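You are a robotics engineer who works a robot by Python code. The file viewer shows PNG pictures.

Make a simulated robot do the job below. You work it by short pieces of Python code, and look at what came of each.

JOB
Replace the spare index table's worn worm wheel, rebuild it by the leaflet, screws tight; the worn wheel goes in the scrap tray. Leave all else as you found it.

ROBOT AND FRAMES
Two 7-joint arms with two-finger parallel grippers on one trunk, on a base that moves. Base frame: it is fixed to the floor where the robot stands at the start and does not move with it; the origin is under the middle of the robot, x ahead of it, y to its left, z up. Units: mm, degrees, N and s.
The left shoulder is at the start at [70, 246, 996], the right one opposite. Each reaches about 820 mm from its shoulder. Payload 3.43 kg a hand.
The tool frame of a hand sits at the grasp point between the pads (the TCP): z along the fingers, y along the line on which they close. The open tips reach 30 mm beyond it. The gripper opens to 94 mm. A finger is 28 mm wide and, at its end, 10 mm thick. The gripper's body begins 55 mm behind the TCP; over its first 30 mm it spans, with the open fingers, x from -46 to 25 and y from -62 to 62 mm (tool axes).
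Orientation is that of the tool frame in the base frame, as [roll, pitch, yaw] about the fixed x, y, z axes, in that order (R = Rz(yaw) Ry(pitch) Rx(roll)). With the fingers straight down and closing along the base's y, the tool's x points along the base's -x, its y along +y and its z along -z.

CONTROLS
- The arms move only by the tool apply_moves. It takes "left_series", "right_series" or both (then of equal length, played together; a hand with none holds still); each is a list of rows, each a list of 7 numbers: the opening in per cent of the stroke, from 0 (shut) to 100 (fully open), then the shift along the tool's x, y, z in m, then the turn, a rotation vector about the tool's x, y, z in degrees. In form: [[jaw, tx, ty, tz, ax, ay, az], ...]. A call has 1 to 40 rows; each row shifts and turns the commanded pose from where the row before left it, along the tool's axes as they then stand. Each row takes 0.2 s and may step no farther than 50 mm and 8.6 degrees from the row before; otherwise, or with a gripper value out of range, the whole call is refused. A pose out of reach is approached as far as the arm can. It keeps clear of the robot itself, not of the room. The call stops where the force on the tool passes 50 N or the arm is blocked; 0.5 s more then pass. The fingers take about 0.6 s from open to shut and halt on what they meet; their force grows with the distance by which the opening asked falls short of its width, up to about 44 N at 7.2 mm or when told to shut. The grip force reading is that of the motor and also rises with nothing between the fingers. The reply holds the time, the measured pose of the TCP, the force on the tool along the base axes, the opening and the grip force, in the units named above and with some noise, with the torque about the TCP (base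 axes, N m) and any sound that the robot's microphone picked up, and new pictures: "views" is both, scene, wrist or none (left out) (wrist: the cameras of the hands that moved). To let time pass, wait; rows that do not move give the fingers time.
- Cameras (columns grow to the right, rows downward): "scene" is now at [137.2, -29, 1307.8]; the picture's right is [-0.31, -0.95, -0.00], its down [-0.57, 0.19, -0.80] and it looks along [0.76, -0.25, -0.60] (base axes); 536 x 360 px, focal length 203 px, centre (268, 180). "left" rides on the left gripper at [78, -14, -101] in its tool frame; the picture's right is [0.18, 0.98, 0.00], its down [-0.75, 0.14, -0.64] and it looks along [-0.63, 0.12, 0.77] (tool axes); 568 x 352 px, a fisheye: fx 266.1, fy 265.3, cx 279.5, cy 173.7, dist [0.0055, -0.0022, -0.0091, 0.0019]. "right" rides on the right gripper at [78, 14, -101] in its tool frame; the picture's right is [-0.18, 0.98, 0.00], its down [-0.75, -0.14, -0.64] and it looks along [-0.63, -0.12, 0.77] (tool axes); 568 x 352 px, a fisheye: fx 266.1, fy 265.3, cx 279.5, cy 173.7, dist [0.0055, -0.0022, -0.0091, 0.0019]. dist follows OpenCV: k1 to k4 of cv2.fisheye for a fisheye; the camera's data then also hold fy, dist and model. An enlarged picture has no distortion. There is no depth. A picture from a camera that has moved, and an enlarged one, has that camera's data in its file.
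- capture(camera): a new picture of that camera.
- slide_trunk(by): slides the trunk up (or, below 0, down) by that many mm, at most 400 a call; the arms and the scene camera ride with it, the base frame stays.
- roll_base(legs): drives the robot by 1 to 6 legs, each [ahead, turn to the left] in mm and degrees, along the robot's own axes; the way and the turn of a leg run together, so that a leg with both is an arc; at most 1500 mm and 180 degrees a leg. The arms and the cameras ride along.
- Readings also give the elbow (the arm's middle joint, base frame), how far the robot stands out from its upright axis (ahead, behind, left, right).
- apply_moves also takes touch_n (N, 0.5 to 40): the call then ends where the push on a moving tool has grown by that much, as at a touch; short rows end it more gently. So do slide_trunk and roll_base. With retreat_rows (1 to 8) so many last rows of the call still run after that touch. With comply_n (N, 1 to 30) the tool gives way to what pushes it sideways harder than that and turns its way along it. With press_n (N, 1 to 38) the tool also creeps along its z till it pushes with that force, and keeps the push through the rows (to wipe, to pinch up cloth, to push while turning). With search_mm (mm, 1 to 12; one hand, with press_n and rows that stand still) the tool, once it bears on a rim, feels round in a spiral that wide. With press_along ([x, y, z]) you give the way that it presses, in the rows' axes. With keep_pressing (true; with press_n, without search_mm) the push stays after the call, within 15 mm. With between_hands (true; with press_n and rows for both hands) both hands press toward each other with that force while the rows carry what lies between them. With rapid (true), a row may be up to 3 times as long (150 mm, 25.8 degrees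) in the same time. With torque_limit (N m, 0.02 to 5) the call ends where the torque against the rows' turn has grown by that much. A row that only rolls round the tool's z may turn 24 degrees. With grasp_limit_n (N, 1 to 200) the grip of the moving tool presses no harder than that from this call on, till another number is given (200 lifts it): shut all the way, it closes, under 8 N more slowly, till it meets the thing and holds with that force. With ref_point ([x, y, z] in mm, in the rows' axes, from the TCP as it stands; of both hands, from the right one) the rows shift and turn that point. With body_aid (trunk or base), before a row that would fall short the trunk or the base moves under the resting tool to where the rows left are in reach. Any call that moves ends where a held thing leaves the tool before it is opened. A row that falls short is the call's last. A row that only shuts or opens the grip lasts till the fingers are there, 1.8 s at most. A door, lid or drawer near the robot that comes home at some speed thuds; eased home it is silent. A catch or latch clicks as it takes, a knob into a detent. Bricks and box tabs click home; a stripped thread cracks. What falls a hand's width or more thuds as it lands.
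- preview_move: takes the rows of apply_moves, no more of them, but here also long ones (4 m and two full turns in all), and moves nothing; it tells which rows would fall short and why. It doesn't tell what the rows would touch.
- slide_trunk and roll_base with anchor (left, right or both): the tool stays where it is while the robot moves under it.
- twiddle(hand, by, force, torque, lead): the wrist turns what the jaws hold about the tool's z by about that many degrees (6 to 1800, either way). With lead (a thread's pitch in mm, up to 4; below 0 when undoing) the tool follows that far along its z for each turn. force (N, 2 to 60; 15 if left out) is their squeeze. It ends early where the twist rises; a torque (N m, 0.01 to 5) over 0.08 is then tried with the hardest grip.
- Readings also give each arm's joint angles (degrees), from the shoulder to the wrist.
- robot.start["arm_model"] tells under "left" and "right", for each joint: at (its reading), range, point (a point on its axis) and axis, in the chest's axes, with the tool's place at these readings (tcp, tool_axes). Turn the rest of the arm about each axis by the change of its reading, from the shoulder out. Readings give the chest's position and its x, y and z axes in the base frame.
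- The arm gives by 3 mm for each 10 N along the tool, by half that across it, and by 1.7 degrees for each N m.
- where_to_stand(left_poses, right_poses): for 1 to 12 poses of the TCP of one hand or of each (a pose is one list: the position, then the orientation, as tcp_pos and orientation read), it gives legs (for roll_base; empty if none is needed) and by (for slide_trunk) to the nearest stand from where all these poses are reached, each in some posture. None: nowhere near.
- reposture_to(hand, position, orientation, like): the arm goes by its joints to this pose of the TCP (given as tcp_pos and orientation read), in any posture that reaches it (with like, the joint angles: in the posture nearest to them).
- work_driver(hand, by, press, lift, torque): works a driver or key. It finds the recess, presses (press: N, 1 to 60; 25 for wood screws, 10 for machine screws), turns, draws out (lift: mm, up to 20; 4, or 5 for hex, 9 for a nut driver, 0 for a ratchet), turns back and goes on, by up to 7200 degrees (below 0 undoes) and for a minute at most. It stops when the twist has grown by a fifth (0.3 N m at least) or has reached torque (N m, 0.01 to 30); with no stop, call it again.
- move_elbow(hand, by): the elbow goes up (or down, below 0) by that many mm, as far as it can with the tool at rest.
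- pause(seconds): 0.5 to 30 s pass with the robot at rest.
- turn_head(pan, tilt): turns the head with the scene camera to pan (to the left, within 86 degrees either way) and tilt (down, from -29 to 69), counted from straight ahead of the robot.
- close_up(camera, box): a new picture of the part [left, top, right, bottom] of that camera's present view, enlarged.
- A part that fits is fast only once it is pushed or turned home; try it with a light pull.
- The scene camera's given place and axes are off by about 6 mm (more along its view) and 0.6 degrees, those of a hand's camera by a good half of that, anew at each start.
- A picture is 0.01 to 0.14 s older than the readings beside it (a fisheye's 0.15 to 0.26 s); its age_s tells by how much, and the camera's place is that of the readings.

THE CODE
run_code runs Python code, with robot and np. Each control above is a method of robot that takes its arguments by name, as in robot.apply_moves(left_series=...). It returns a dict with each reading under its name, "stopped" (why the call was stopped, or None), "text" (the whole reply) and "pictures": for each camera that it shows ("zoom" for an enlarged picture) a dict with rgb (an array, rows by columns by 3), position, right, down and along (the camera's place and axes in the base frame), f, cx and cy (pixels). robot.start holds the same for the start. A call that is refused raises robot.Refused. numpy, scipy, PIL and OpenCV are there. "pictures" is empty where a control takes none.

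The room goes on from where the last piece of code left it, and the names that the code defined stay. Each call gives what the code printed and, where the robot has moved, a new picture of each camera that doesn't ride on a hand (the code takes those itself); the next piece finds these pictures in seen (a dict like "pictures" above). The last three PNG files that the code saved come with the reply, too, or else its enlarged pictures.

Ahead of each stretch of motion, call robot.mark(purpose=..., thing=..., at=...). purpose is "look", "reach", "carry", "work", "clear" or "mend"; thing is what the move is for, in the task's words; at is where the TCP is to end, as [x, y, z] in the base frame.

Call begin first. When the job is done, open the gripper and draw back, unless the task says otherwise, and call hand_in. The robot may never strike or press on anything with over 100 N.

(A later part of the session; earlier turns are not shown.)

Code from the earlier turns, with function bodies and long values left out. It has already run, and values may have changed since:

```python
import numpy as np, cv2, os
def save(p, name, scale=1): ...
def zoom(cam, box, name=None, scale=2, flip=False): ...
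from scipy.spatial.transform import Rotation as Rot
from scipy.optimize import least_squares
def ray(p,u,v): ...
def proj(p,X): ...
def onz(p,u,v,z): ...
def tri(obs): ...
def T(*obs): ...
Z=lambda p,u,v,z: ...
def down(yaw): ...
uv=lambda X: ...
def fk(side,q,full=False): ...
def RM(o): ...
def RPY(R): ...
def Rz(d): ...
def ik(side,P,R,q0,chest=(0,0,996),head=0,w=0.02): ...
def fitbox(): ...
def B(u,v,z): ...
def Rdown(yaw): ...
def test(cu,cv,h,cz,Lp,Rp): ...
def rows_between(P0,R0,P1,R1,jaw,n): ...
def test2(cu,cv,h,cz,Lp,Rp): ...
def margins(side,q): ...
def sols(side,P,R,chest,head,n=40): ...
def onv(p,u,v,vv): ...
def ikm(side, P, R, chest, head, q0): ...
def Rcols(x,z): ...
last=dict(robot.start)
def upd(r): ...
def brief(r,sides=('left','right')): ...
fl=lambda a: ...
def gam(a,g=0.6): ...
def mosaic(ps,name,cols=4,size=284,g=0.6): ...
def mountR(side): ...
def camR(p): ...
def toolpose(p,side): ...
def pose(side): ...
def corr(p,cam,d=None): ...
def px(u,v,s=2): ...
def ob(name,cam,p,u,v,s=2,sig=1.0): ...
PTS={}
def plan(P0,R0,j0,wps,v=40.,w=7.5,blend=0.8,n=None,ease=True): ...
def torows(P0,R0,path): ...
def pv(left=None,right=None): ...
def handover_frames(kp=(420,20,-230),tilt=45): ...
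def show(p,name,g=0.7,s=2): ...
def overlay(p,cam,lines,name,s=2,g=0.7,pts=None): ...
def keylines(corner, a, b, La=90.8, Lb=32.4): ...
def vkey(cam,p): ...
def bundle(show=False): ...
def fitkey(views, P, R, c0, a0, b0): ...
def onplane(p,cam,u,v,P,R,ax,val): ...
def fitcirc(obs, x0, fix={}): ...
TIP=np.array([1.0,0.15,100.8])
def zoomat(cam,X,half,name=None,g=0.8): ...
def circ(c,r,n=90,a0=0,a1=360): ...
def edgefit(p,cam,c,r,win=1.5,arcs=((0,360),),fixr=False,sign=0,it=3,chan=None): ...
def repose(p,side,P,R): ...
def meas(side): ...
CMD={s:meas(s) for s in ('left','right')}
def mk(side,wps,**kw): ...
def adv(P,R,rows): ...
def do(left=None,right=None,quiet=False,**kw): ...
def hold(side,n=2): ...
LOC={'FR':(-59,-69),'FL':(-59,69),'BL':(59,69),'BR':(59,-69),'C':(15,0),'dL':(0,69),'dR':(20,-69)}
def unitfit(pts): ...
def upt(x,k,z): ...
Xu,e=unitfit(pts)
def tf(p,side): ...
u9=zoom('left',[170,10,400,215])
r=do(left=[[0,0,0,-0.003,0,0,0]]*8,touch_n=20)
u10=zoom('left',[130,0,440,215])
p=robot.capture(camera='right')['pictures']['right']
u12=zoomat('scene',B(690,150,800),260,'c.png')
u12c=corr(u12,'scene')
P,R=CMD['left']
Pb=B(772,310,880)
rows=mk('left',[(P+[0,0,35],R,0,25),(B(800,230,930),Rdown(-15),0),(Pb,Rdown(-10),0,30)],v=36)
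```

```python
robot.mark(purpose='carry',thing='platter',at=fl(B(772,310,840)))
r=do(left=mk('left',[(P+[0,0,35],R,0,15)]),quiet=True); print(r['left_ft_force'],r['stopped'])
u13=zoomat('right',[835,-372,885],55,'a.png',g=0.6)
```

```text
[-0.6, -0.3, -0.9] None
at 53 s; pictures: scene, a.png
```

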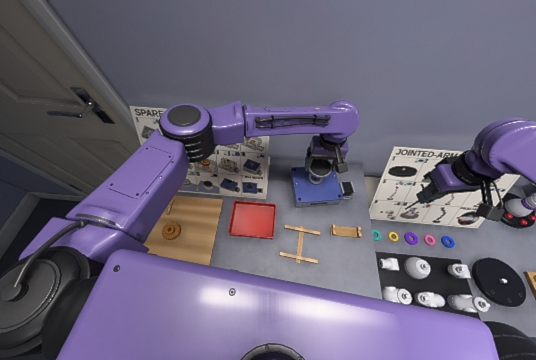

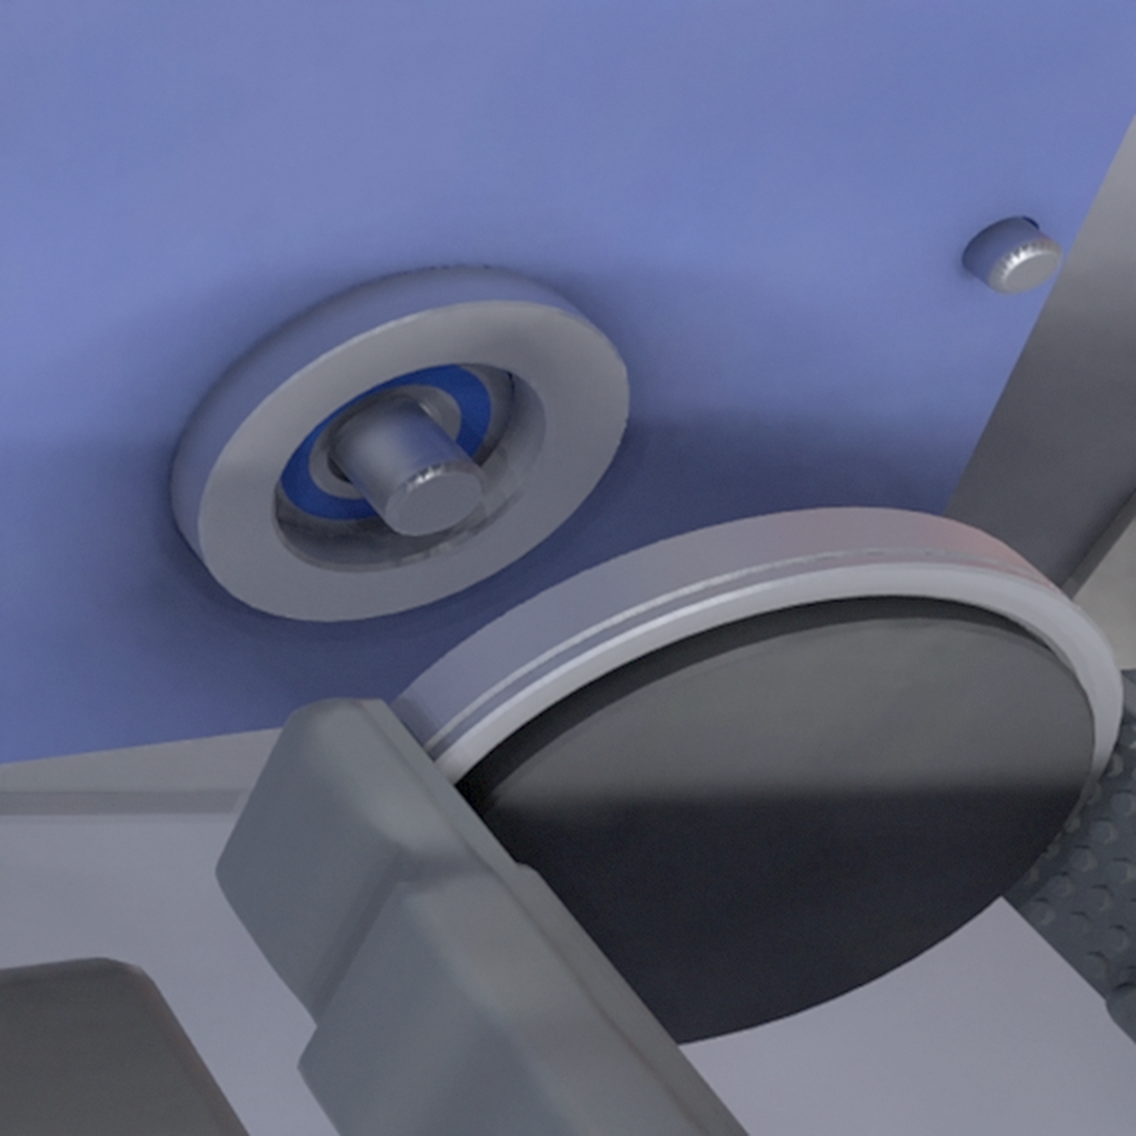

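```python
Rb=Rdown(-10)
rows=mk('left',[(B(810,110,950),Rdown(-15),0),(B(772,310,905),Rb,0),(B(772,310,852),Rb,0,25)],v=38)
if pv(left=rows):
    r=do(left=rows)
    r=do(left=[[0,0,0,0.002,0,0,0]]*10,touch_n=3)
u14=zoomat('left',B(772,310,815),70,'a.png')
```

```text
preview 15 rows: every row is in reach
t=56.8 stopped=None
 left: P=[831.4, 27.8, 852.3] O=[-179.9, 0.1, 169.7] F=[0.0, -0.1, -1.0] T=[-0.02, 0.03, -0.01] w=75.6 gf=44.1 q=[77.4, 77.3, 67.1, 132.4, -95.2, -78.9, 98.3]
 {"left joints allow a turn about the tool's z of": [270.0, -70.0], 'robot x, y, heading': [421.9, -83.3, -24.9], 'chest position': [425.2, -80.8, 1217.4]}
   left cmd [831.5  27.3 852. ] [180.   0. 170.] meas-cmd [ 0.6 -0.4  0.3] [-0.09 -0.04 -0.36] 
t=58.4 stopped=stopped in row 5 (left hand): the force on the tool changed by as much as was asked; the commanded pose now lies on the row's line, as far along as the tool got
 left: P=[831.9, 26.9, 845.7] O=[-179.9, 0.1, 169.7] F=[0.5, 0.0, -0.8] T=[0.01, -0.01, 0.0] w=75.6 gf=44.1 q=[77.0, 76.7, 66.6, 131.9, -96.1, -78.1, 98.4]
 {"left joints allow a turn about the tool's z of": [270.0, -70.0], 'robot x, y, heading': [421.9, -83.3, -24.9], 'chest position': [425.2, -80.8, 1217.4], 'stopped in row 5 (left hand)': "the force on the tool changed by as much as was asked; the commanded pose now lies on the row's line, as far along as the tool got"}
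   left cmd [832.1  27.5 846. ] [-179.9    0.1  169.7] meas-cmd [0. 0. 0.] [0. 0. 0.] (reset)
at 58 s; pictures: scene, a.png
```

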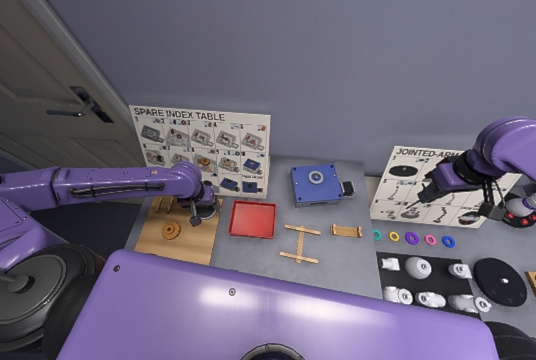

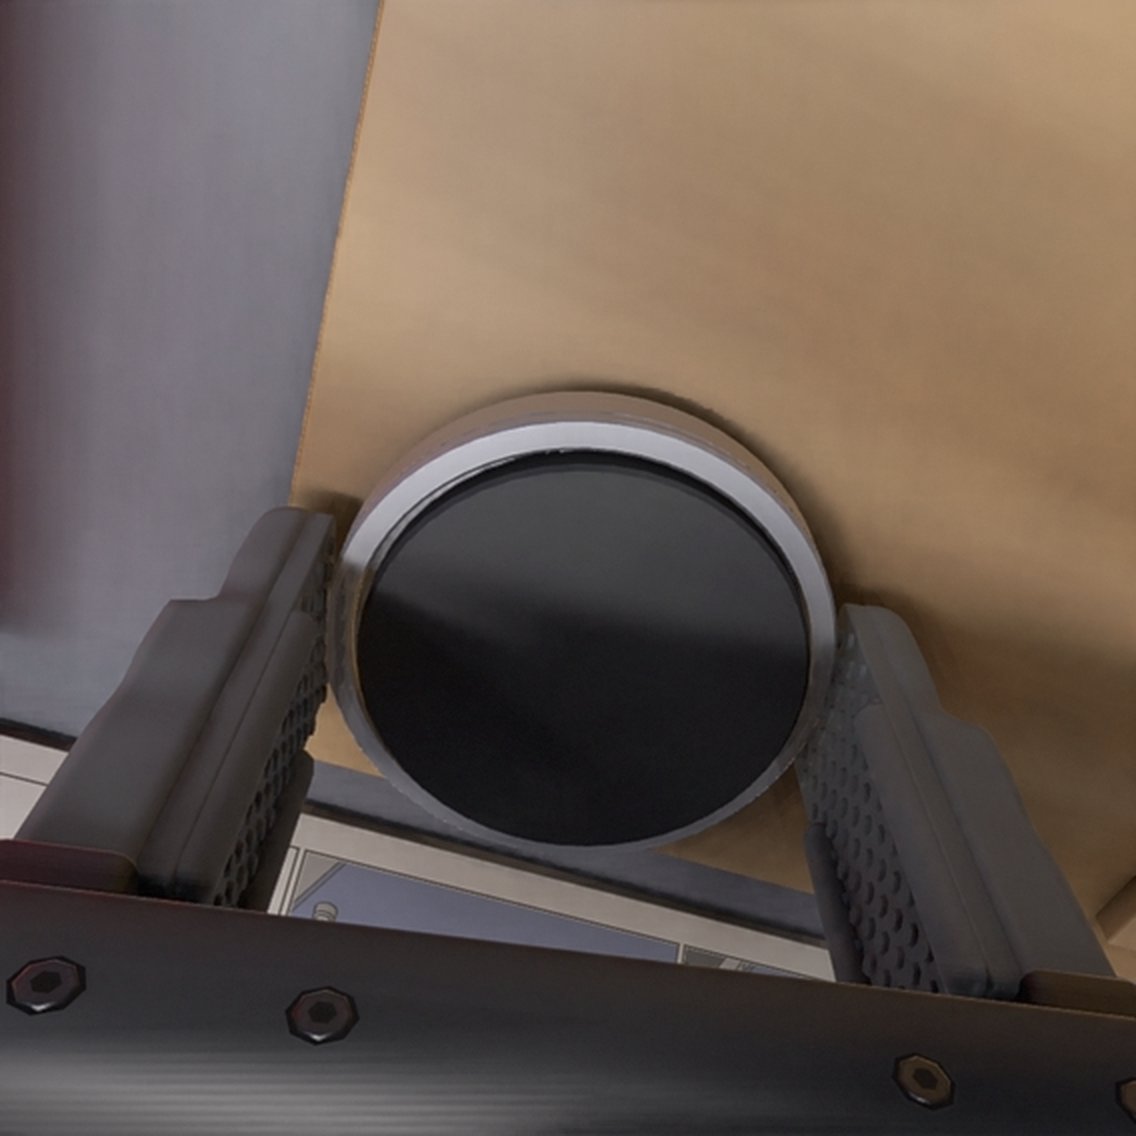

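```python
PlatPark=(CMD['left'][0].copy(),CMD['left'][1].copy())
P,R=CMD['left']
robot.mark(purpose='clear',thing='platter',at=fl(P+[0,0,50]))
r=do(left=[[88,0,0,0,0,0,0],[100,0,0,0,0,0,0],[100,0,0,-0.006,0,0,0],[100,0,0,-0.016,0,0,0],[100,0,0,-0.016,0,0,0],[100,0,0,-0.007,0,0,0]],quiet=True); print(r['stopped'],r['left_ft_force'])
u15=zoomat('left',B(772,310,815),70,'a.png')
Rs=Rdown(-20); tgt=upt(Xu,'FL',858.3+22)-Rs@TIP
robot.mark(purpose='reach',thing='front left screw',at=fl(tgt))
rows=mk('right',[(tgt+[0,0,25],Rs,0),(tgt,Rs,0,20)])
if pv(right=rows): r=do(right=rows)
s1=zoomat('right',upt(Xu,'FL',865),25,'b.png'); s2=zoomat('right',upt(Xu,(0,0),858),120,'c.png')
```

```text
None [0.2, -0.1, 0.8]
preview 11 rows: every row is in reach
t=62.8 stopped=None
 right: P=[771.7, -290.9, 982.0] O=[179.9, -0.1, 160.4] F=[0.8, 0.8, 0.3] T=[-0.03, -0.03, 0.0] w=4.3 gf=43.5 q=[111.9, 24.7, 61.3, 113.9, -56.6, -76.8, 98.1]
 {"right joints allow a turn about the tool's z of": [130.0, -290.0], 'robot x, y, heading': [421.9, -83.3, -24.9], 'chest position': [424.9, -82.3, 1217.9]}
   right cmd [ 772.6 -292.2  981.1] [180.   0. 160.] meas-cmd [-0.5  1.9  0.3] [0.11 0.05 0.36]
at 63 s; pictures: scene, a.png, b.png, c.png
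```

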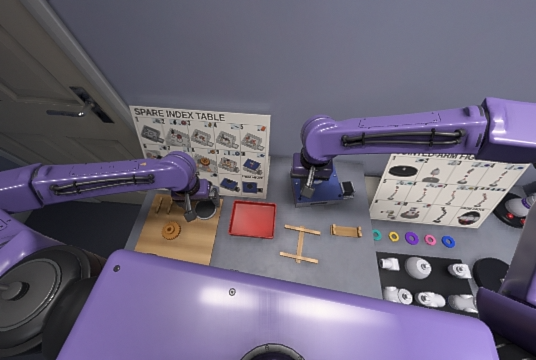

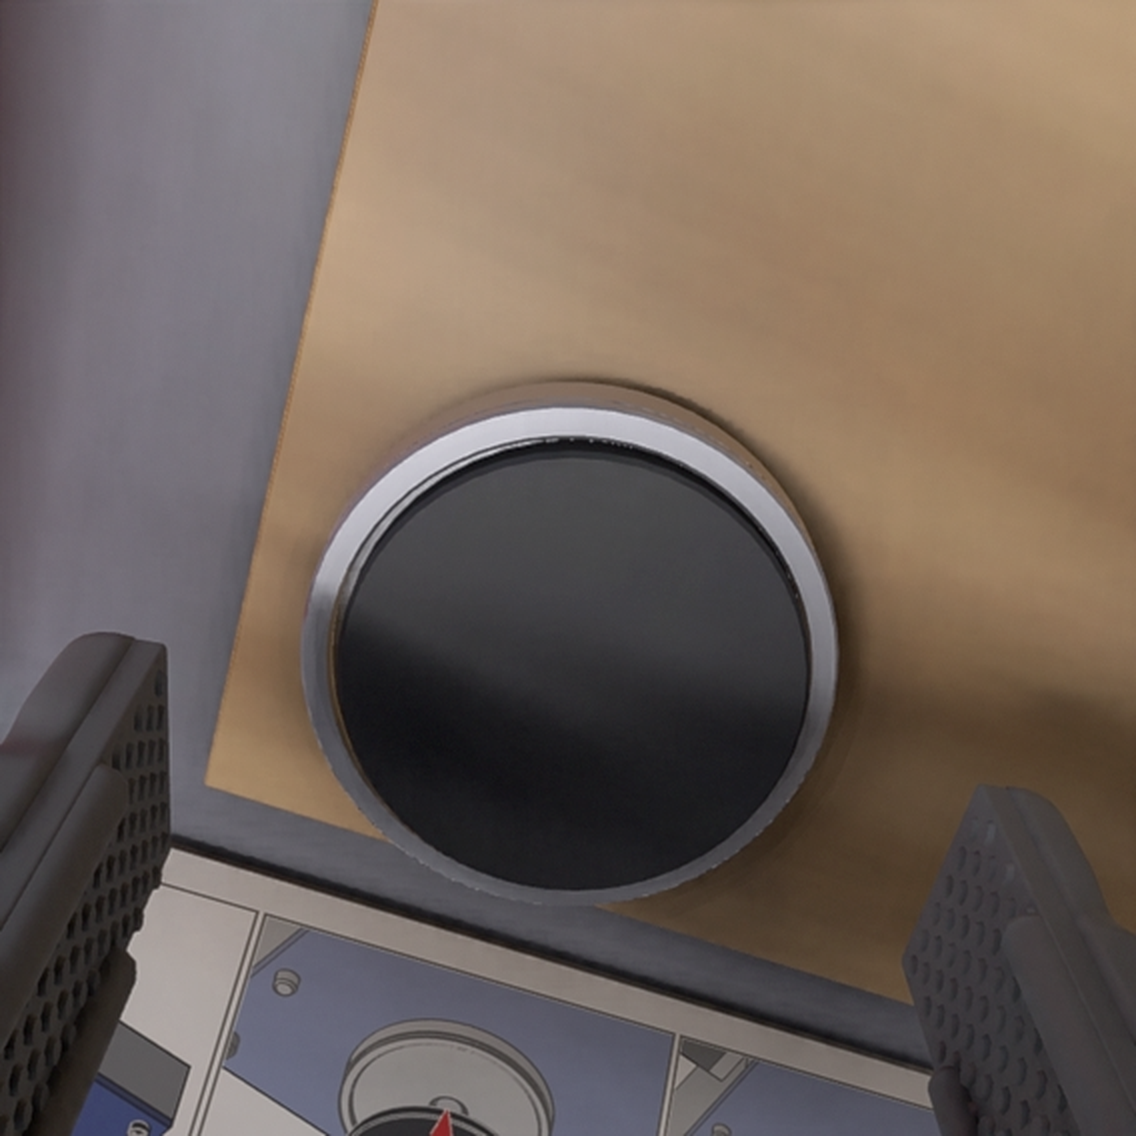

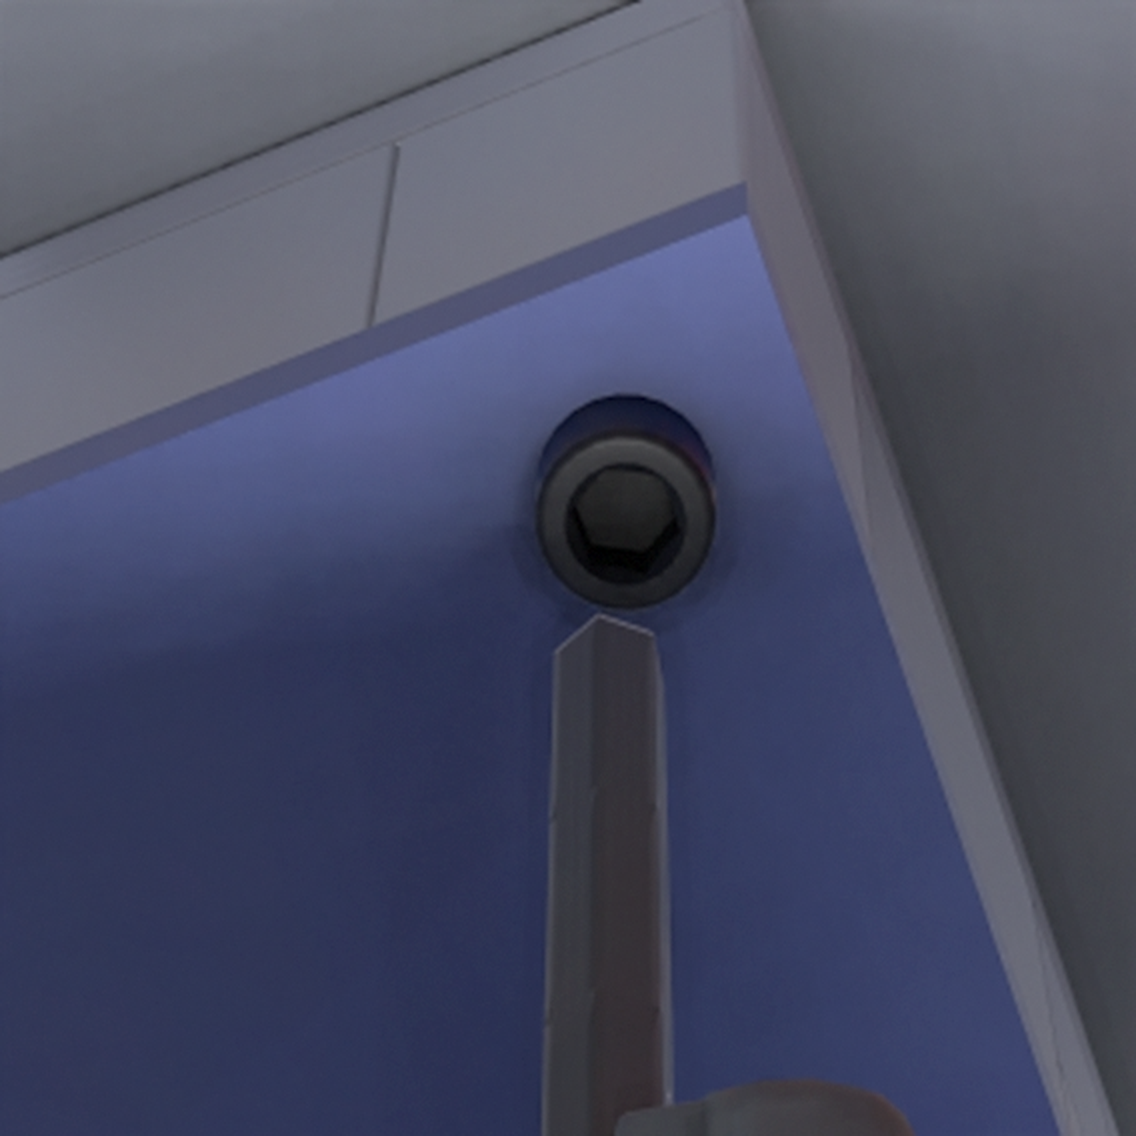

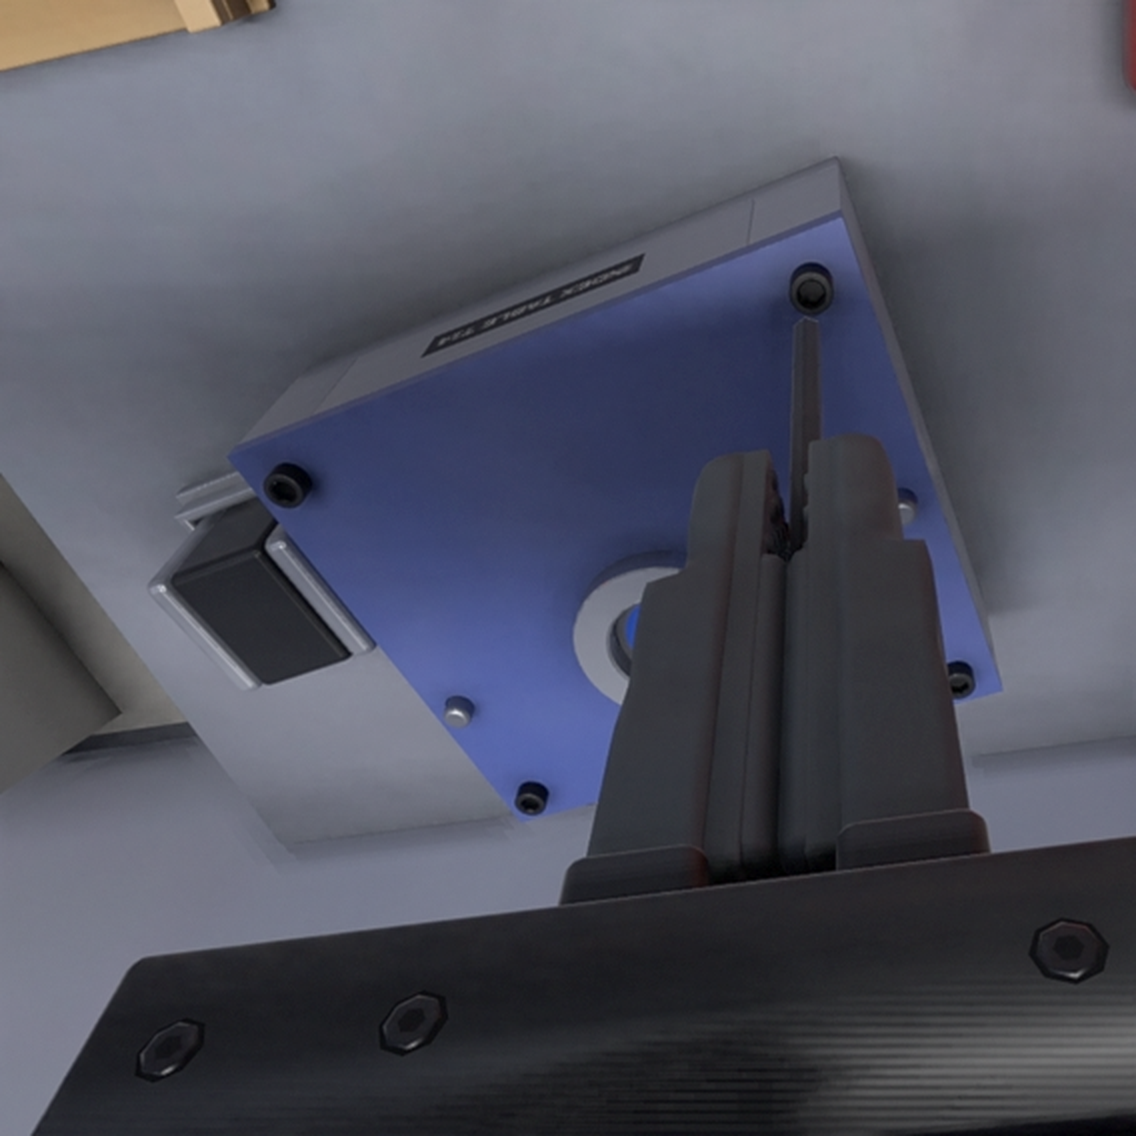

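```python
def pnp(obs,side,P,R,x0,z0=858.3,dz={},fixtilt=True):
    # obs: [(pic,key,(u,v))]; returns unit x,y,yaw,z(head top) with hand at pose P,R
    def f(x):
        out=[]
        for p,k,(u,v) in obs:
            pc=corr(repose(p,side,P,R),side); X=upt(x[:3],k,x[3]+dz.get(k,0)); out+=list((proj(pc,X)-px(u,v))*np.linalg.norm(X-pc['position'])/p['f'])
        return out
    s=least_squares(f,np.r_[x0,z0]); return s.x,np.round(s.fun,2)
P,R=meas('right')
xs,e=pnp([(s1,'FL',(626,522)),(s2,'FR',(285,489)),(s2,'BR',(530,802)),(s2,'BL',(958,684))],'right',P,R,Xu); print(xs,e)
print('FL in tool',R.T@(upt(xs[:3],'FL',xs[3])-P))
print('tip corner',onplane(s1,'right',600,614,*toolpose(s1,'right'),2,100.8),onplane(s1,'right',555,651,*toolpose(s1,'right'),2,100.8),onplane(s1,'right',654,633,*toolpose(s1,'right'),2,100.8))
print({k:uv(upt(xs[:3],k,xs[3])).round(1) for k in LOC})
print('back edge',[uv(onz(corr(repose(s2,'right',P,R),'right'),*px(u,v),xs[3]-58.3)) for u,v in [(290,846),(480,820),(1100,738)]])
```

```text
[ 818.83 -367.89   -9.99  855.25] [ 0.16 -0.14 -0.03  0.13  0.06 -0.01 -0.2   0.02]
FL in tool [ -0.49   0.55 126.14]
tip corner [  4.28   0.04 100.8 ] [  2.88  -2.48 100.8 ] [  2.86   2.45 100.8 ]
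{'FR': array([ 849.2, -143.8,  855.3]), 'FL': array([825.2,  -7.9, 855.3]), 'BL': array([941.4,  12.6, 855.3]), 'BR': array([ 965.4, -123.3,  855.3]), 'C': array([910. , -63. , 855.3]), 'dL': array([883.3,   2.3, 855.3]), 'dR': array([ 927. , -130.1,  855.3])}
back edge [array([1028.54, -261.49,  796.95]), array([1027.89, -179.63,  796.95]), array([1027.42,   63.79,  796.95])]
at 63 s; pictures: none, as the robot has not moved
```

```python
TIP=np.array([1.4,0.0,100.8])
d=R.T@(upt(xs[:3],'FL',xs[3]+5)-P)-TIP
P0,R0=CMD['right']; Rs=Rdown(-20)
r=do(right=mk('right',[(P0+R0@d,R0,0,10)]))
s3=zoomat('right',upt(xs[:3],'FL',858),18,'a.png')
P,R=toolpose(s3,'right')
```

```text
t=64.0 stopped=None
 right: P=[775.6, -290.3, 962.2] O=[180.0, -0.1, 160.4] F=[0.1, 0.4, 1.4] T=[0.0, 0.02, 0.01] w=4.3 gf=43.6 q=[109.3, 23.9, 60.6, 112.7, -59.5, -75.7, 98.2]
 {"right joints allow a turn about the tool's z of": [130.0, -290.0], 'robot x, y, heading': [421.9, -83.3, -24.9], 'chest position': [425.5, -81.0, 1216.8]}
   right cmd [ 774.6 -292.3  960.8] [180.   0. 160.] meas-cmd [0.9 2.  1.4] [0.06 0.1  0.4 ]
at 64 s; pictures: scene, a.png
```

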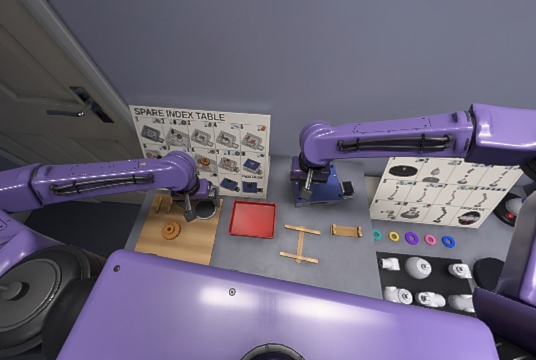

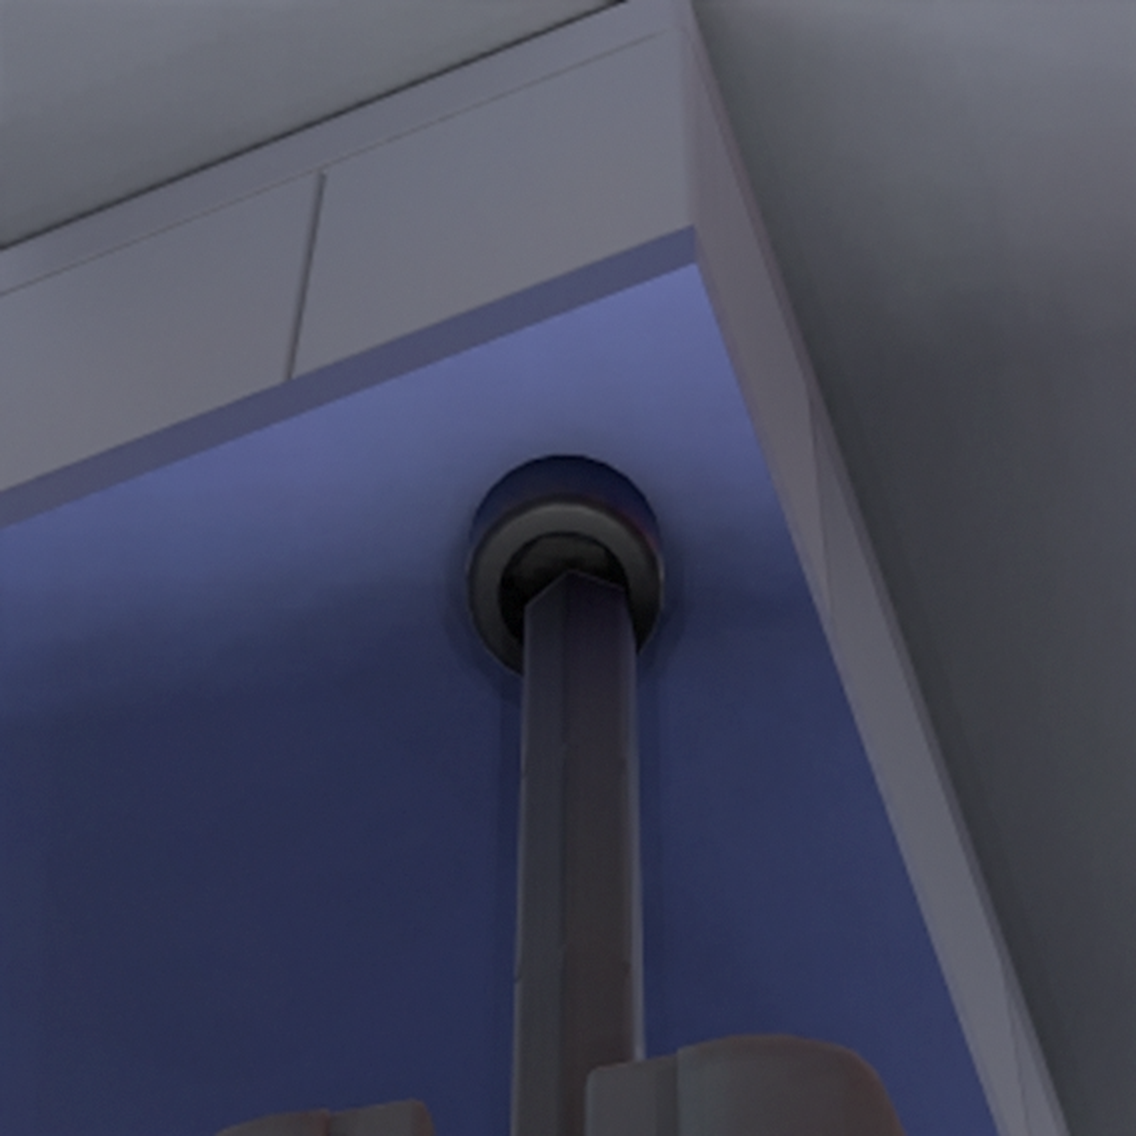

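```python
print(onplane(s3,'right',566,590,P,R,2,106))
robot.mark(purpose='work',thing='front left screw',at=fl(CMD['right'][0]-[0,0,8]))
r=upd(robot.work_driver(hand='right',by=-1080,press=10,lift=5)); print(r['text'])
CMD['right']=meas('right')
s4=zoomat('right',upt(xs[:3],'FL',858),22,'a.png'); s5=zoomat('scene',upt(xs[:3],(0,0),858),130,'b.png')
```

```text
[  1.32  -0.81 106.  ]
time_s: 126.8
left_tcp_pos: [831.6, 27.0, 891.5]
left_orientation: [-180.0, 0.2, 170.2]
left_ft_force: [0.6, 0.2, 0.3]
left_mean force: [0.04, 0.0, 0.05]
left_torque: [0.0, -0.03, -0.03]
left_grip_width: 93.7
left_grip_force: 0.0
left_joint angles: [82.7, 80.7, 68.5, 136.8, -88.0, -85.0, 99.6]
left_elbow: [773.4, 334.4, 1199.9]
right_tcp_pos: [778.8, -291.1, 964.7]
right_orientation: [179.6, -0.2, -4.7]
right_ft_force: [0.6, 0.3, -0.7]
right_mean force: [-0.09, -0.13, 3.37]
right_torque: [-0.01, 0.02, 0.01]
right_grip_width: 4.3
right_grip_force: 44.1
right_joint angles: [109.1, 23.6, 60.9, 112.0, -59.5, -76.2, -96.7]
right_elbow: [587.2, -529.0, 1293.8]
trunk travel left (down, up): [-798.0, 42.0]
robot x, y, heading: [421.9, -83.3, -24.9]
stands out: [510.0, 272.0, 596.0, 408.0]
chest position: [425.2, -81.2, 1217.1]
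chest axes: [[0.9079, -0.4191, -0.0001], [0.4191, 0.9079, -0.0001], [0.0002, 0.0001, 1.0]]
head pan, tilt: [10.1, 62.1]
turned: 0.0
stopped: the bit has found no recess
at 127 s; pictures: scene, a.png, b.png
```

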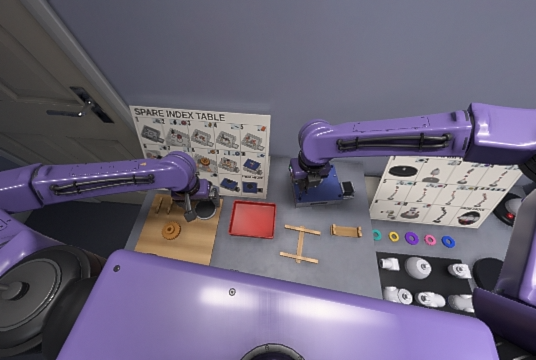

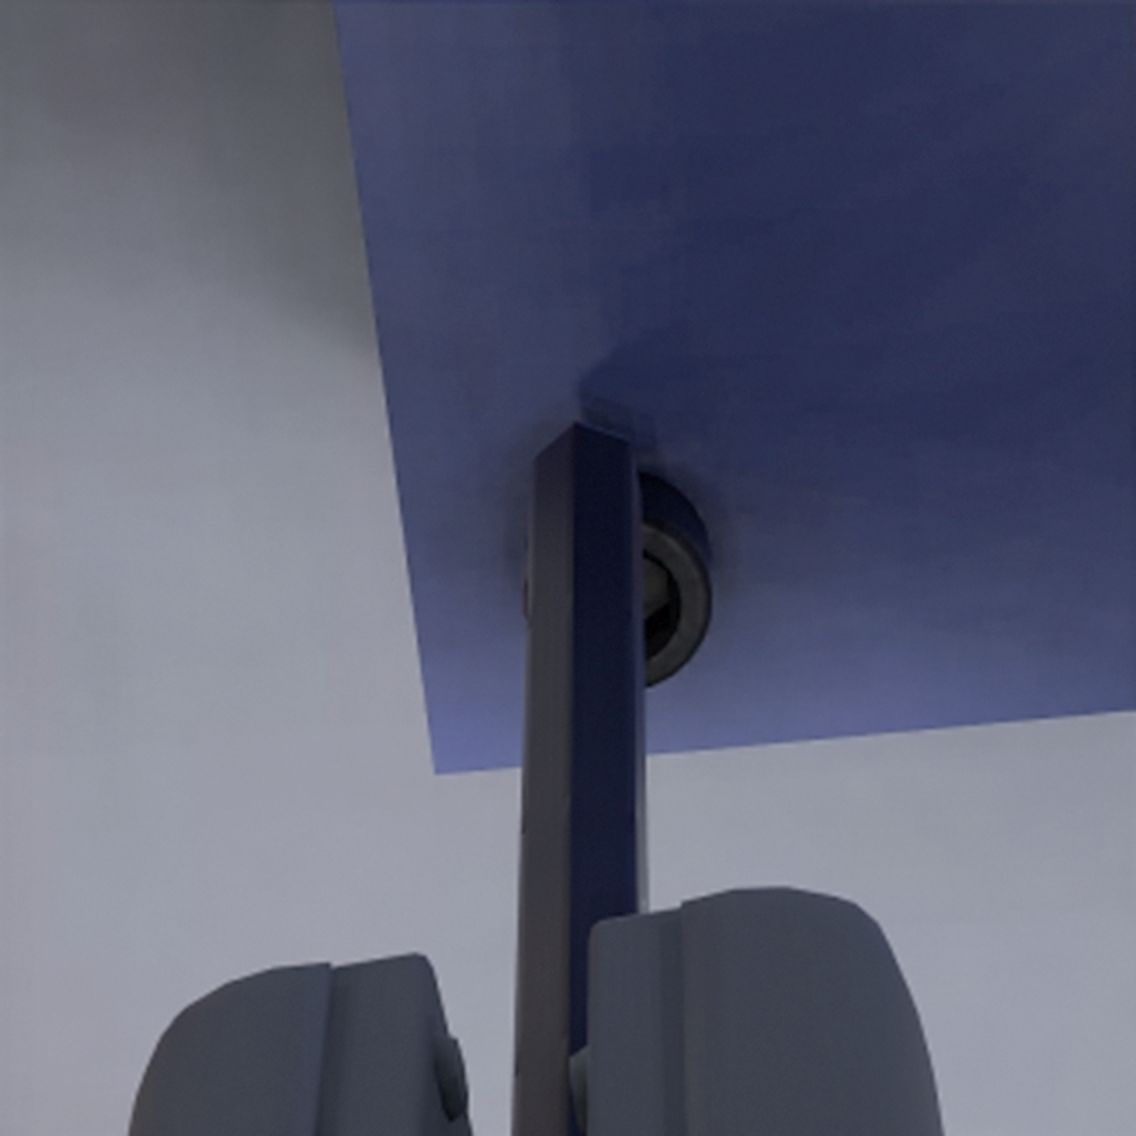

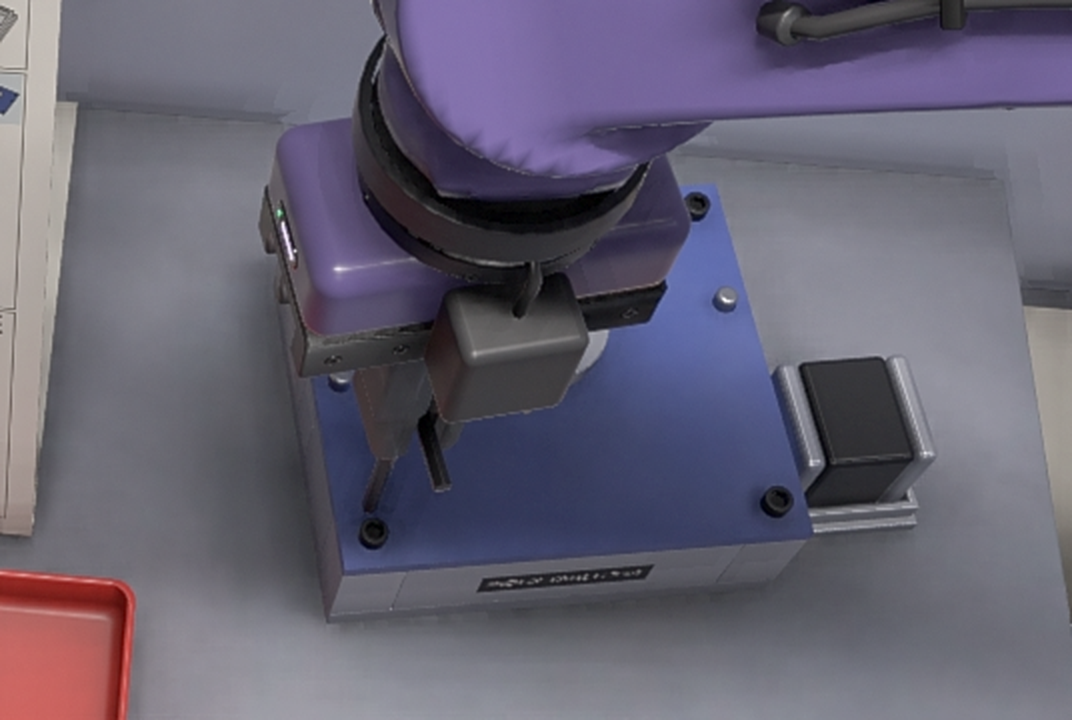

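```python
P,R=toolpose(s4,'right')
for z in (98,100.8): print('tip corner',onplane(s4,'right',576,423,P,R,2,z),onplane(s4,'right',536,459,P,R,2,z),onplane(s4,'right',629,441,P,R,2,z))
print('screw',onplane(s4,'right',618,603,P,R,2,109))
PR,RR=meas('right')
p=robot.capture(camera='left')['pictures']['left']; save(p,'a.png',2); print(proj(p,PR+RR@np.array([0,0,60])))
s6=zoomat('scene',PR+RR@np.array([0,0,55]),45,'b.png')
```

```text
tip corner [ 5.29  0.35 98.  ] [ 3.91 -1.89 98.  ] [ 3.95  2.69 98.  ]
tip corner [  4.23   0.13 100.8 ] [  2.84  -2.14 100.8 ] [  2.87   2.5  100.8 ]
screw [ -8.61  -0.18 109.  ]
[-59.73 130.32]
at 127 s; pictures: a.png, b.png
```

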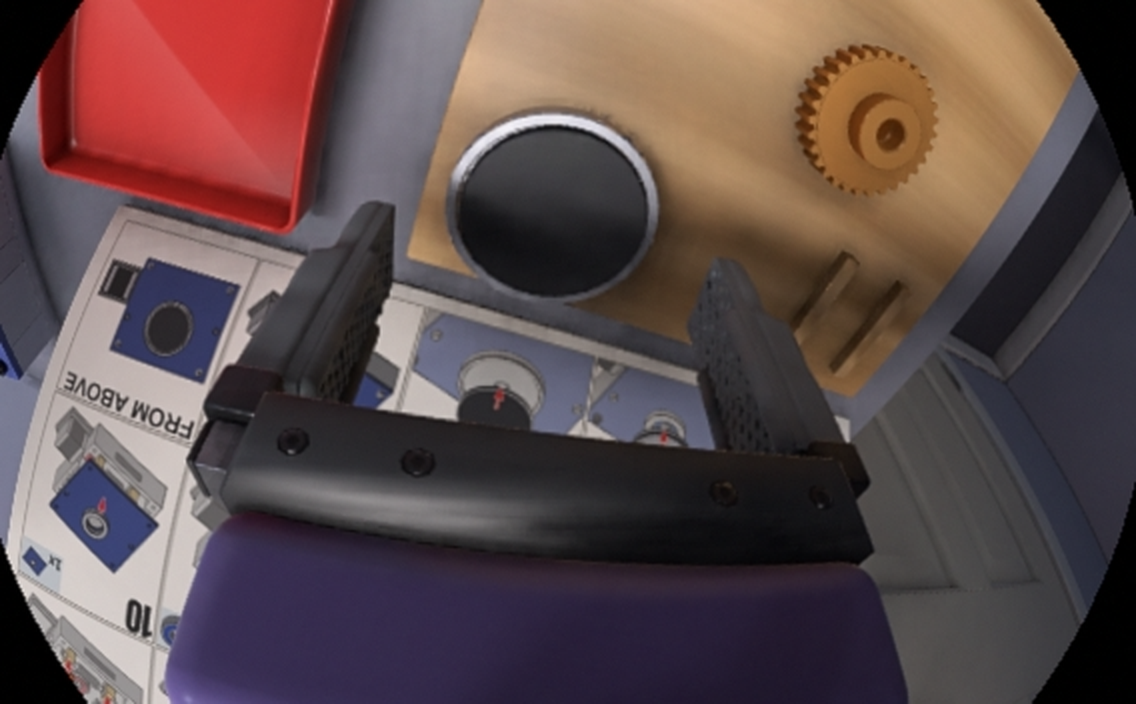

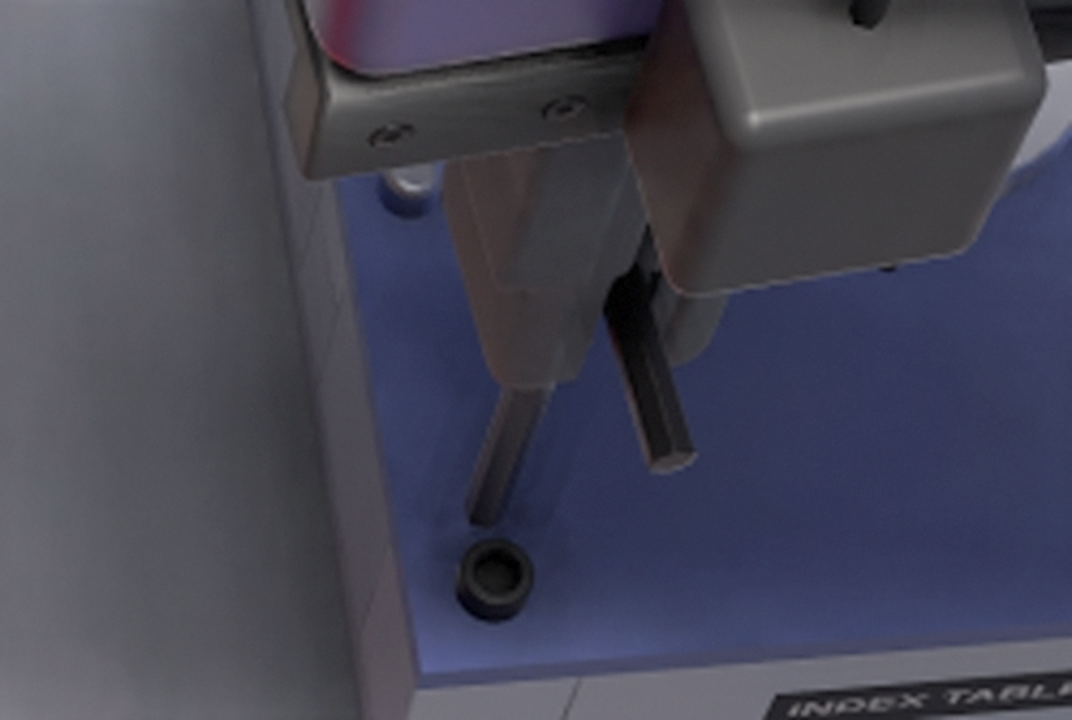

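```python
s7=zoomat('right',upt(xs[:3],(-30,20),858),100,'a.png')
def fkw(side,q=None,chest=None):
    q=last[side+'_joint angles'] if q is None else q
    P,R=fk(side,q); A=np.array(last['chest axes']).T; return np.array(last['chest position'] if chest is None else chest)+A@P, A@R
for q in ([111.9, 24.7, 61.3, 113.9, -56.6, -76.8, 98.1],[109.3, 23.9, 60.6, 112.7, -59.5, -75.7, 98.2],[109.1, 23.6, 60.9, 112.0, -59.5, -76.2, -96.7]):
    P,R=fkw('right',q); print(P,RPY(R),P+R@np.array([0,0,106]))
for s in (s1,s3,s4): P,R=toolpose(s,'right'); print(P,RPY(R),P+R@np.array([0,0,106]))
```

```text
[ 772.38 -290.63  981.35] [179.9   -0.   160.31] [ 772.43 -290.46  875.35]
[ 774.68 -291.01  962.83] [-179.92    0.    160.36] [ 774.62 -291.16  856.83]
[ 778.59 -291.54  963.7 ] [179.63  -0.23  -4.74] [ 778.94 -292.26  857.7 ]
[ 772.64 -289.66  980.79] [179.94  -0.07 160.33] [ 772.56 -289.51  874.79]
[ 775.4  -290.29  962.03] [179.96  -0.12 160.4 ] [ 775.21 -290.14  856.03]
[ 777.93 -291.48  963.65] [179.57  -0.26  -4.7 ] [ 778.34 -292.32  857.65]
at 127 s; pictures: a.png
```

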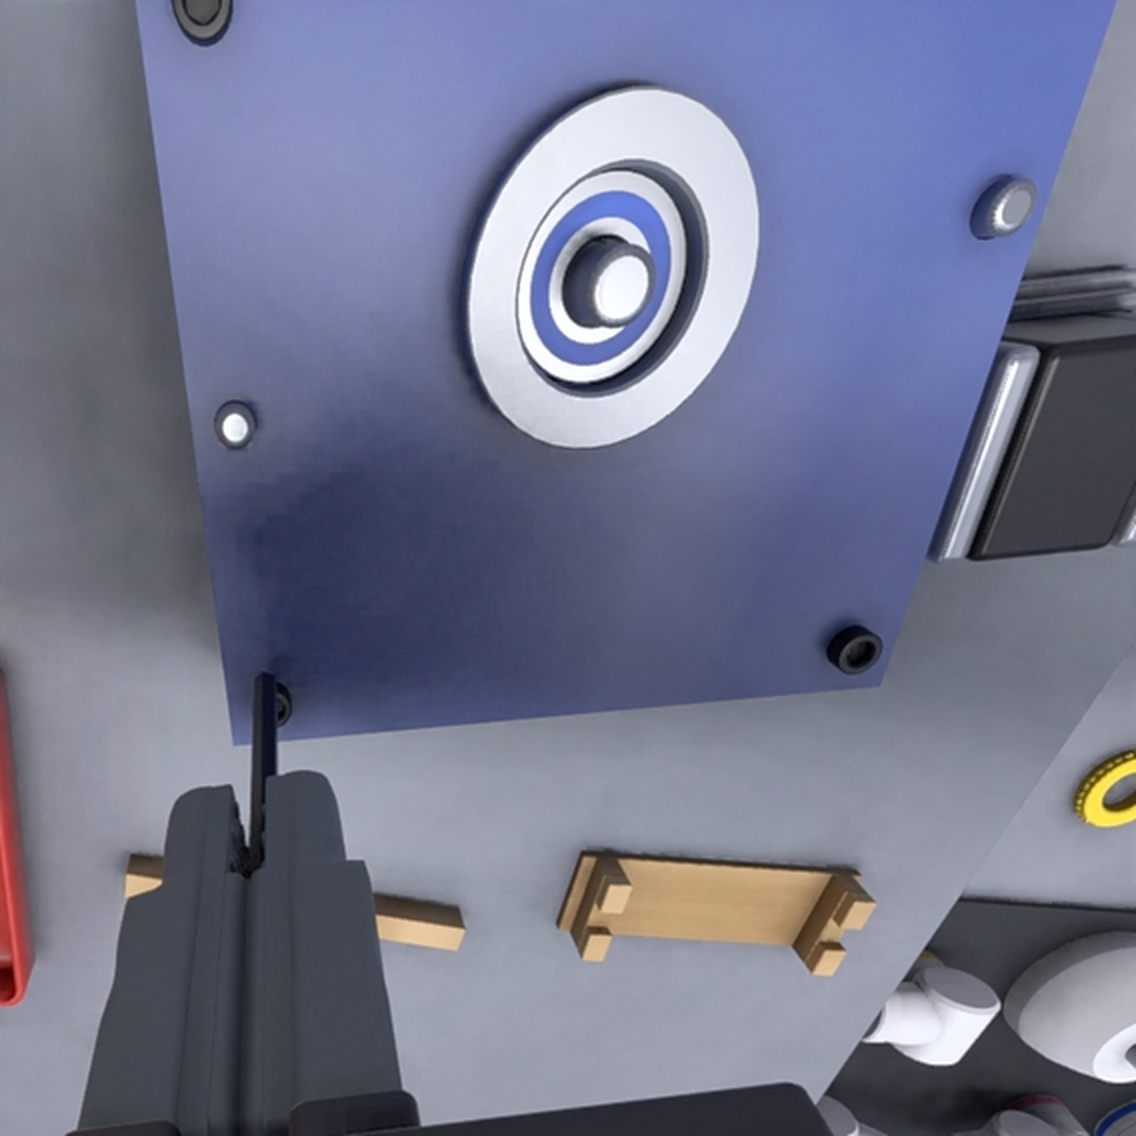

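```python
s8=zoomat('right',upt(xs[:3],'BL',858),20); s9=zoomat('right',upt(xs[:3],'FR',858),20); s10=zoomat('right',upt(xs[:3],'dL',858),20); s11=zoomat('right',upt(xs[:3],'dR',858),20)
mosaic([s8,s9,s10,s11],'a.png',cols=2,size=568,g=0.7)
```

```text
Traceback (most recent call last):
  File "code67", line 2, in <module>
    s8=zoomat('right',upt(xs[:3],'BL',858),20); s9=zoomat('right',upt(xs[:3],'FR',858),20); s10=zoomat('right',upt(xs[:3],'dL',858),20); s11=zoomat('right',upt(xs[:3],'dR',858),20)
  File "code45", line 7, in zoomat
    z=zoom(cam,box)
  File "code4", line 3, in zoom
    r = robot.close_up(camera=cam, box=[float(b) for b in box]); p=r['pictures']['zoom']
Refused: -22.496454883813165 is not a number from 0 to 352
at 127 s; pictures: none, as the robot has not moved
```

```python
def avgpose(ps): return np.mean([p[0] for p in ps],0),Rot.from_matrix(np.array([p[1] for p in ps])).mean().as_matrix()
A1=avgpose([toolpose(s1,'right'),fkw('right',[111.9, 24.7, 61.3, 113.9, -56.6, -76.8, 98.1],[425.2,-81.6,1217.5]),(np.array([771.7,-290.9,982.0]),RM([179.9,-0.1,160.4]))])
A3=avgpose([toolpose(s3,'right'),fkw('right',[109.3, 23.9, 60.6, 112.7, -59.5, -75.7, 98.2],[425.2,-81.6,1217.0]),(np.array([775.6,-290.3,962.2]),RM([180,-0.1,160.4]))])
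A4=avgpose([toolpose(s4,'right'),fkw('right',None,[425.2,-81.6,1217.0]),(np.array(last['right_tcp_pos']),RM(last['right_orientation']))])
for A,lst in ((A1,[(s1,'FL1',626,522),(s1,'cFL',746,215),(s2,'FR1',285,489),(s2,'BR1',530,802),(s2,'dR1',457,717),(s2,'cFR',229,457),(s2,'BL1',958,684)]),
              (A3,[(s3,'FL1',566,590),(s3,'cFL',696,263)]),
              (A4,[(s4,'FL1',618,603),(s4,'cFL',435,774),(s7,'FR1',858,650),(s7,'dR1',1013,202),(s7,'cFR',880,686),(s7,'BL1',204,6),(s7,'dL1',235,426)])):
    for p,n,u,v in lst: ob(n,'right',repose(p,'right',*A),u,v,sig=1.0 if n!='BL1' else 2.5)
for n,u,v in [('FL1',914,299),('FR1',169,254),('dL1',827,603),('dR1',251,654),('cFL',984,226),('cFR',100,171)]: ob(n,'left',u10,u,v)
for n,u,v in [('FL1',374,531),('FR1',777,498),('BR1',697,203),('dR1',727,296),('cFL',342,575),('cFR',814,537)]: ob(n,'scene',s5,u,v)
bundle(True)
for s,(u,v) in ((s1,(600,614)),(s4,(576,423))): print(onplane(s,'right',u,v,*toolpose(s,'right'),2,100.8))
for A in (A1,A3,A4): print(A[1].T@(PTS['FL1']-A[0]))
print(np.linalg.norm(PTS['FL1']-PTS['FR1']),np.linalg.norm(PTS['FL1']-PTS['BL1']))
```

```text
cost 35.606020210429996 115 geom [ 13.72  47.99  30.02  24.59 -64.14  39.59  21.77]
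left [ 1.4  -0.11 -6.61 -0.02  0.24  0.14] +- [0.2  0.33 0.73 0.11 0.07 0.05]
right [ 1.18 -1.62 -4.61 -0.17  0.06  0.05] +- [0.22 0.33 0.72 0.1  0.08 0.06]
scene [-2.78 -1.91  4.74  0.34  0.17  0.08] +- [2.28 2.27 1.87 0.18 0.18 0.14]
[('left', 'c', array([-0.5,  2.2])), ('left', 'c', array([ 0.3, -1.9])), ('right', 'c', array([0.9, 2.1])), ('right', 'c', array([ 0.1, -2. ])), ('right', 'o', array([-0.1, -2.8])), ('right', 'i', array([-0.5, -2. ])), ('right', 'i', array([1.3, 3. ]))]
{('left', np.int64(412), np.int64(-13), np.int64(1090)): array([ 0.11, -0.02, -0.09, -0.03,  0.03,  0.02]), ('left', np.int64(552), np.int64(-334), np.int64(946)): array([-0.59, -0.16, -0.07,  0.01, -0.04, -0.01]), ('left', np.int64(581), np.int64(-336), np.int64(1057)): array([ 0.27, -0.31, -0.13,  0.04,  0.03,  0.02]), ('right', np.int64(288), np.int64(-399), np.int64(1137)): array([-0.23,  0.01,  0.15,  0.02, -0.03, -0.03]), ('right', np.int64(506), np.int64(-444), np.int64(1168)): array([-0.48,  0.6 ,  0.38, -0.14, -0.06, -0.1 ]), ('scene', np.int64(137), np.int64(-29), np.int64(1308)): array([-0.09,  0.12,  0.02, -0.04,  0.  ,  0.01]), ('left', np.int64(777), np.int64(-371), np.int64(1093)): array([ 0.28, -0.02, -0.13,  0.  ,  0.02,  0.02]), ('scene', np.int64(536), np.int64(-120), np.int64(1496)): array([ 0.05, -0.09, -0.06,  0.03,  0.03, -0.01]), ('left', np.int64(759), np.int64(-362), np.int64(1020)): array([ 0.18, -0.89, -0.03,  0.05,  0.02,  0.  ]), ('right', np.int64(704), np.int64(-251), np.int64(1083)): array([-0.38,  0.93, -0.29, -0.09, -0.09, -0.02]), ('right', np.int64(707), np.int64(-251), np.int64(1064)): array([-0.31, -0.04, -0.11,  0.01, -0.03, -0.01]), ('right', np.int64(854), np.int64(-312), np.int64(1066)): array([-0.67, -0.51, -0.03,  0.06, -0.05, -0.06]), ('scene',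 np.int64(536), np.int64(-119), np.int64(1494)): array([-0.04, -0.09,  0.07,  0.03, -0.02,  0.01])}
{'BL': array([ 914.88, -334.03,  858.55]), 'BR': array([ 872.83, -465.35,  858.62]), 'FL': array([ 802.19, -298.08,  858.58]), 'FR': array([ 760.14, -429.29,  858.91]), 'cr1': array([ 607.47, -457.71,  801.42]), 'cr2': array([ 641.76, -364.77,  801.14]), 'k5': array([ 515.89, -378.59,  805.11]), 'klong': array([ 478.07, -406.85,  802.67]), 'kshort': array([ 531.98, -325.25,  802.38]), 'BL1': array([ 888.06, -311.34,  858.22]), 'BR1': array([ 866.9 , -449.65,  854.88]), 'FL1': array([ 772.6 , -290.99,  857.9 ]), 'FR1': array([ 749.08, -427.57,  856.47]), 'cFL': array([ 763.65, -278.33,  852.37]), 'cFR': array([ 736.25, -436.37,  851.71]), 'dL1': array([ 831.5 , -299.33,  857.15]), 'dR1': array([ 827.35, -443.48,  856.07])}
[  4.41   0.   100.8 ]
[  4.37   0.09 100.8 ]
[ -0.62  -0.5  123.61]
[  2.23  -1.16 104.42]
[ -6.29  -0.78 106.05]
138.6042993261304 117.23667568316844
at 127 s; pictures: none, as the robot has not moved
```

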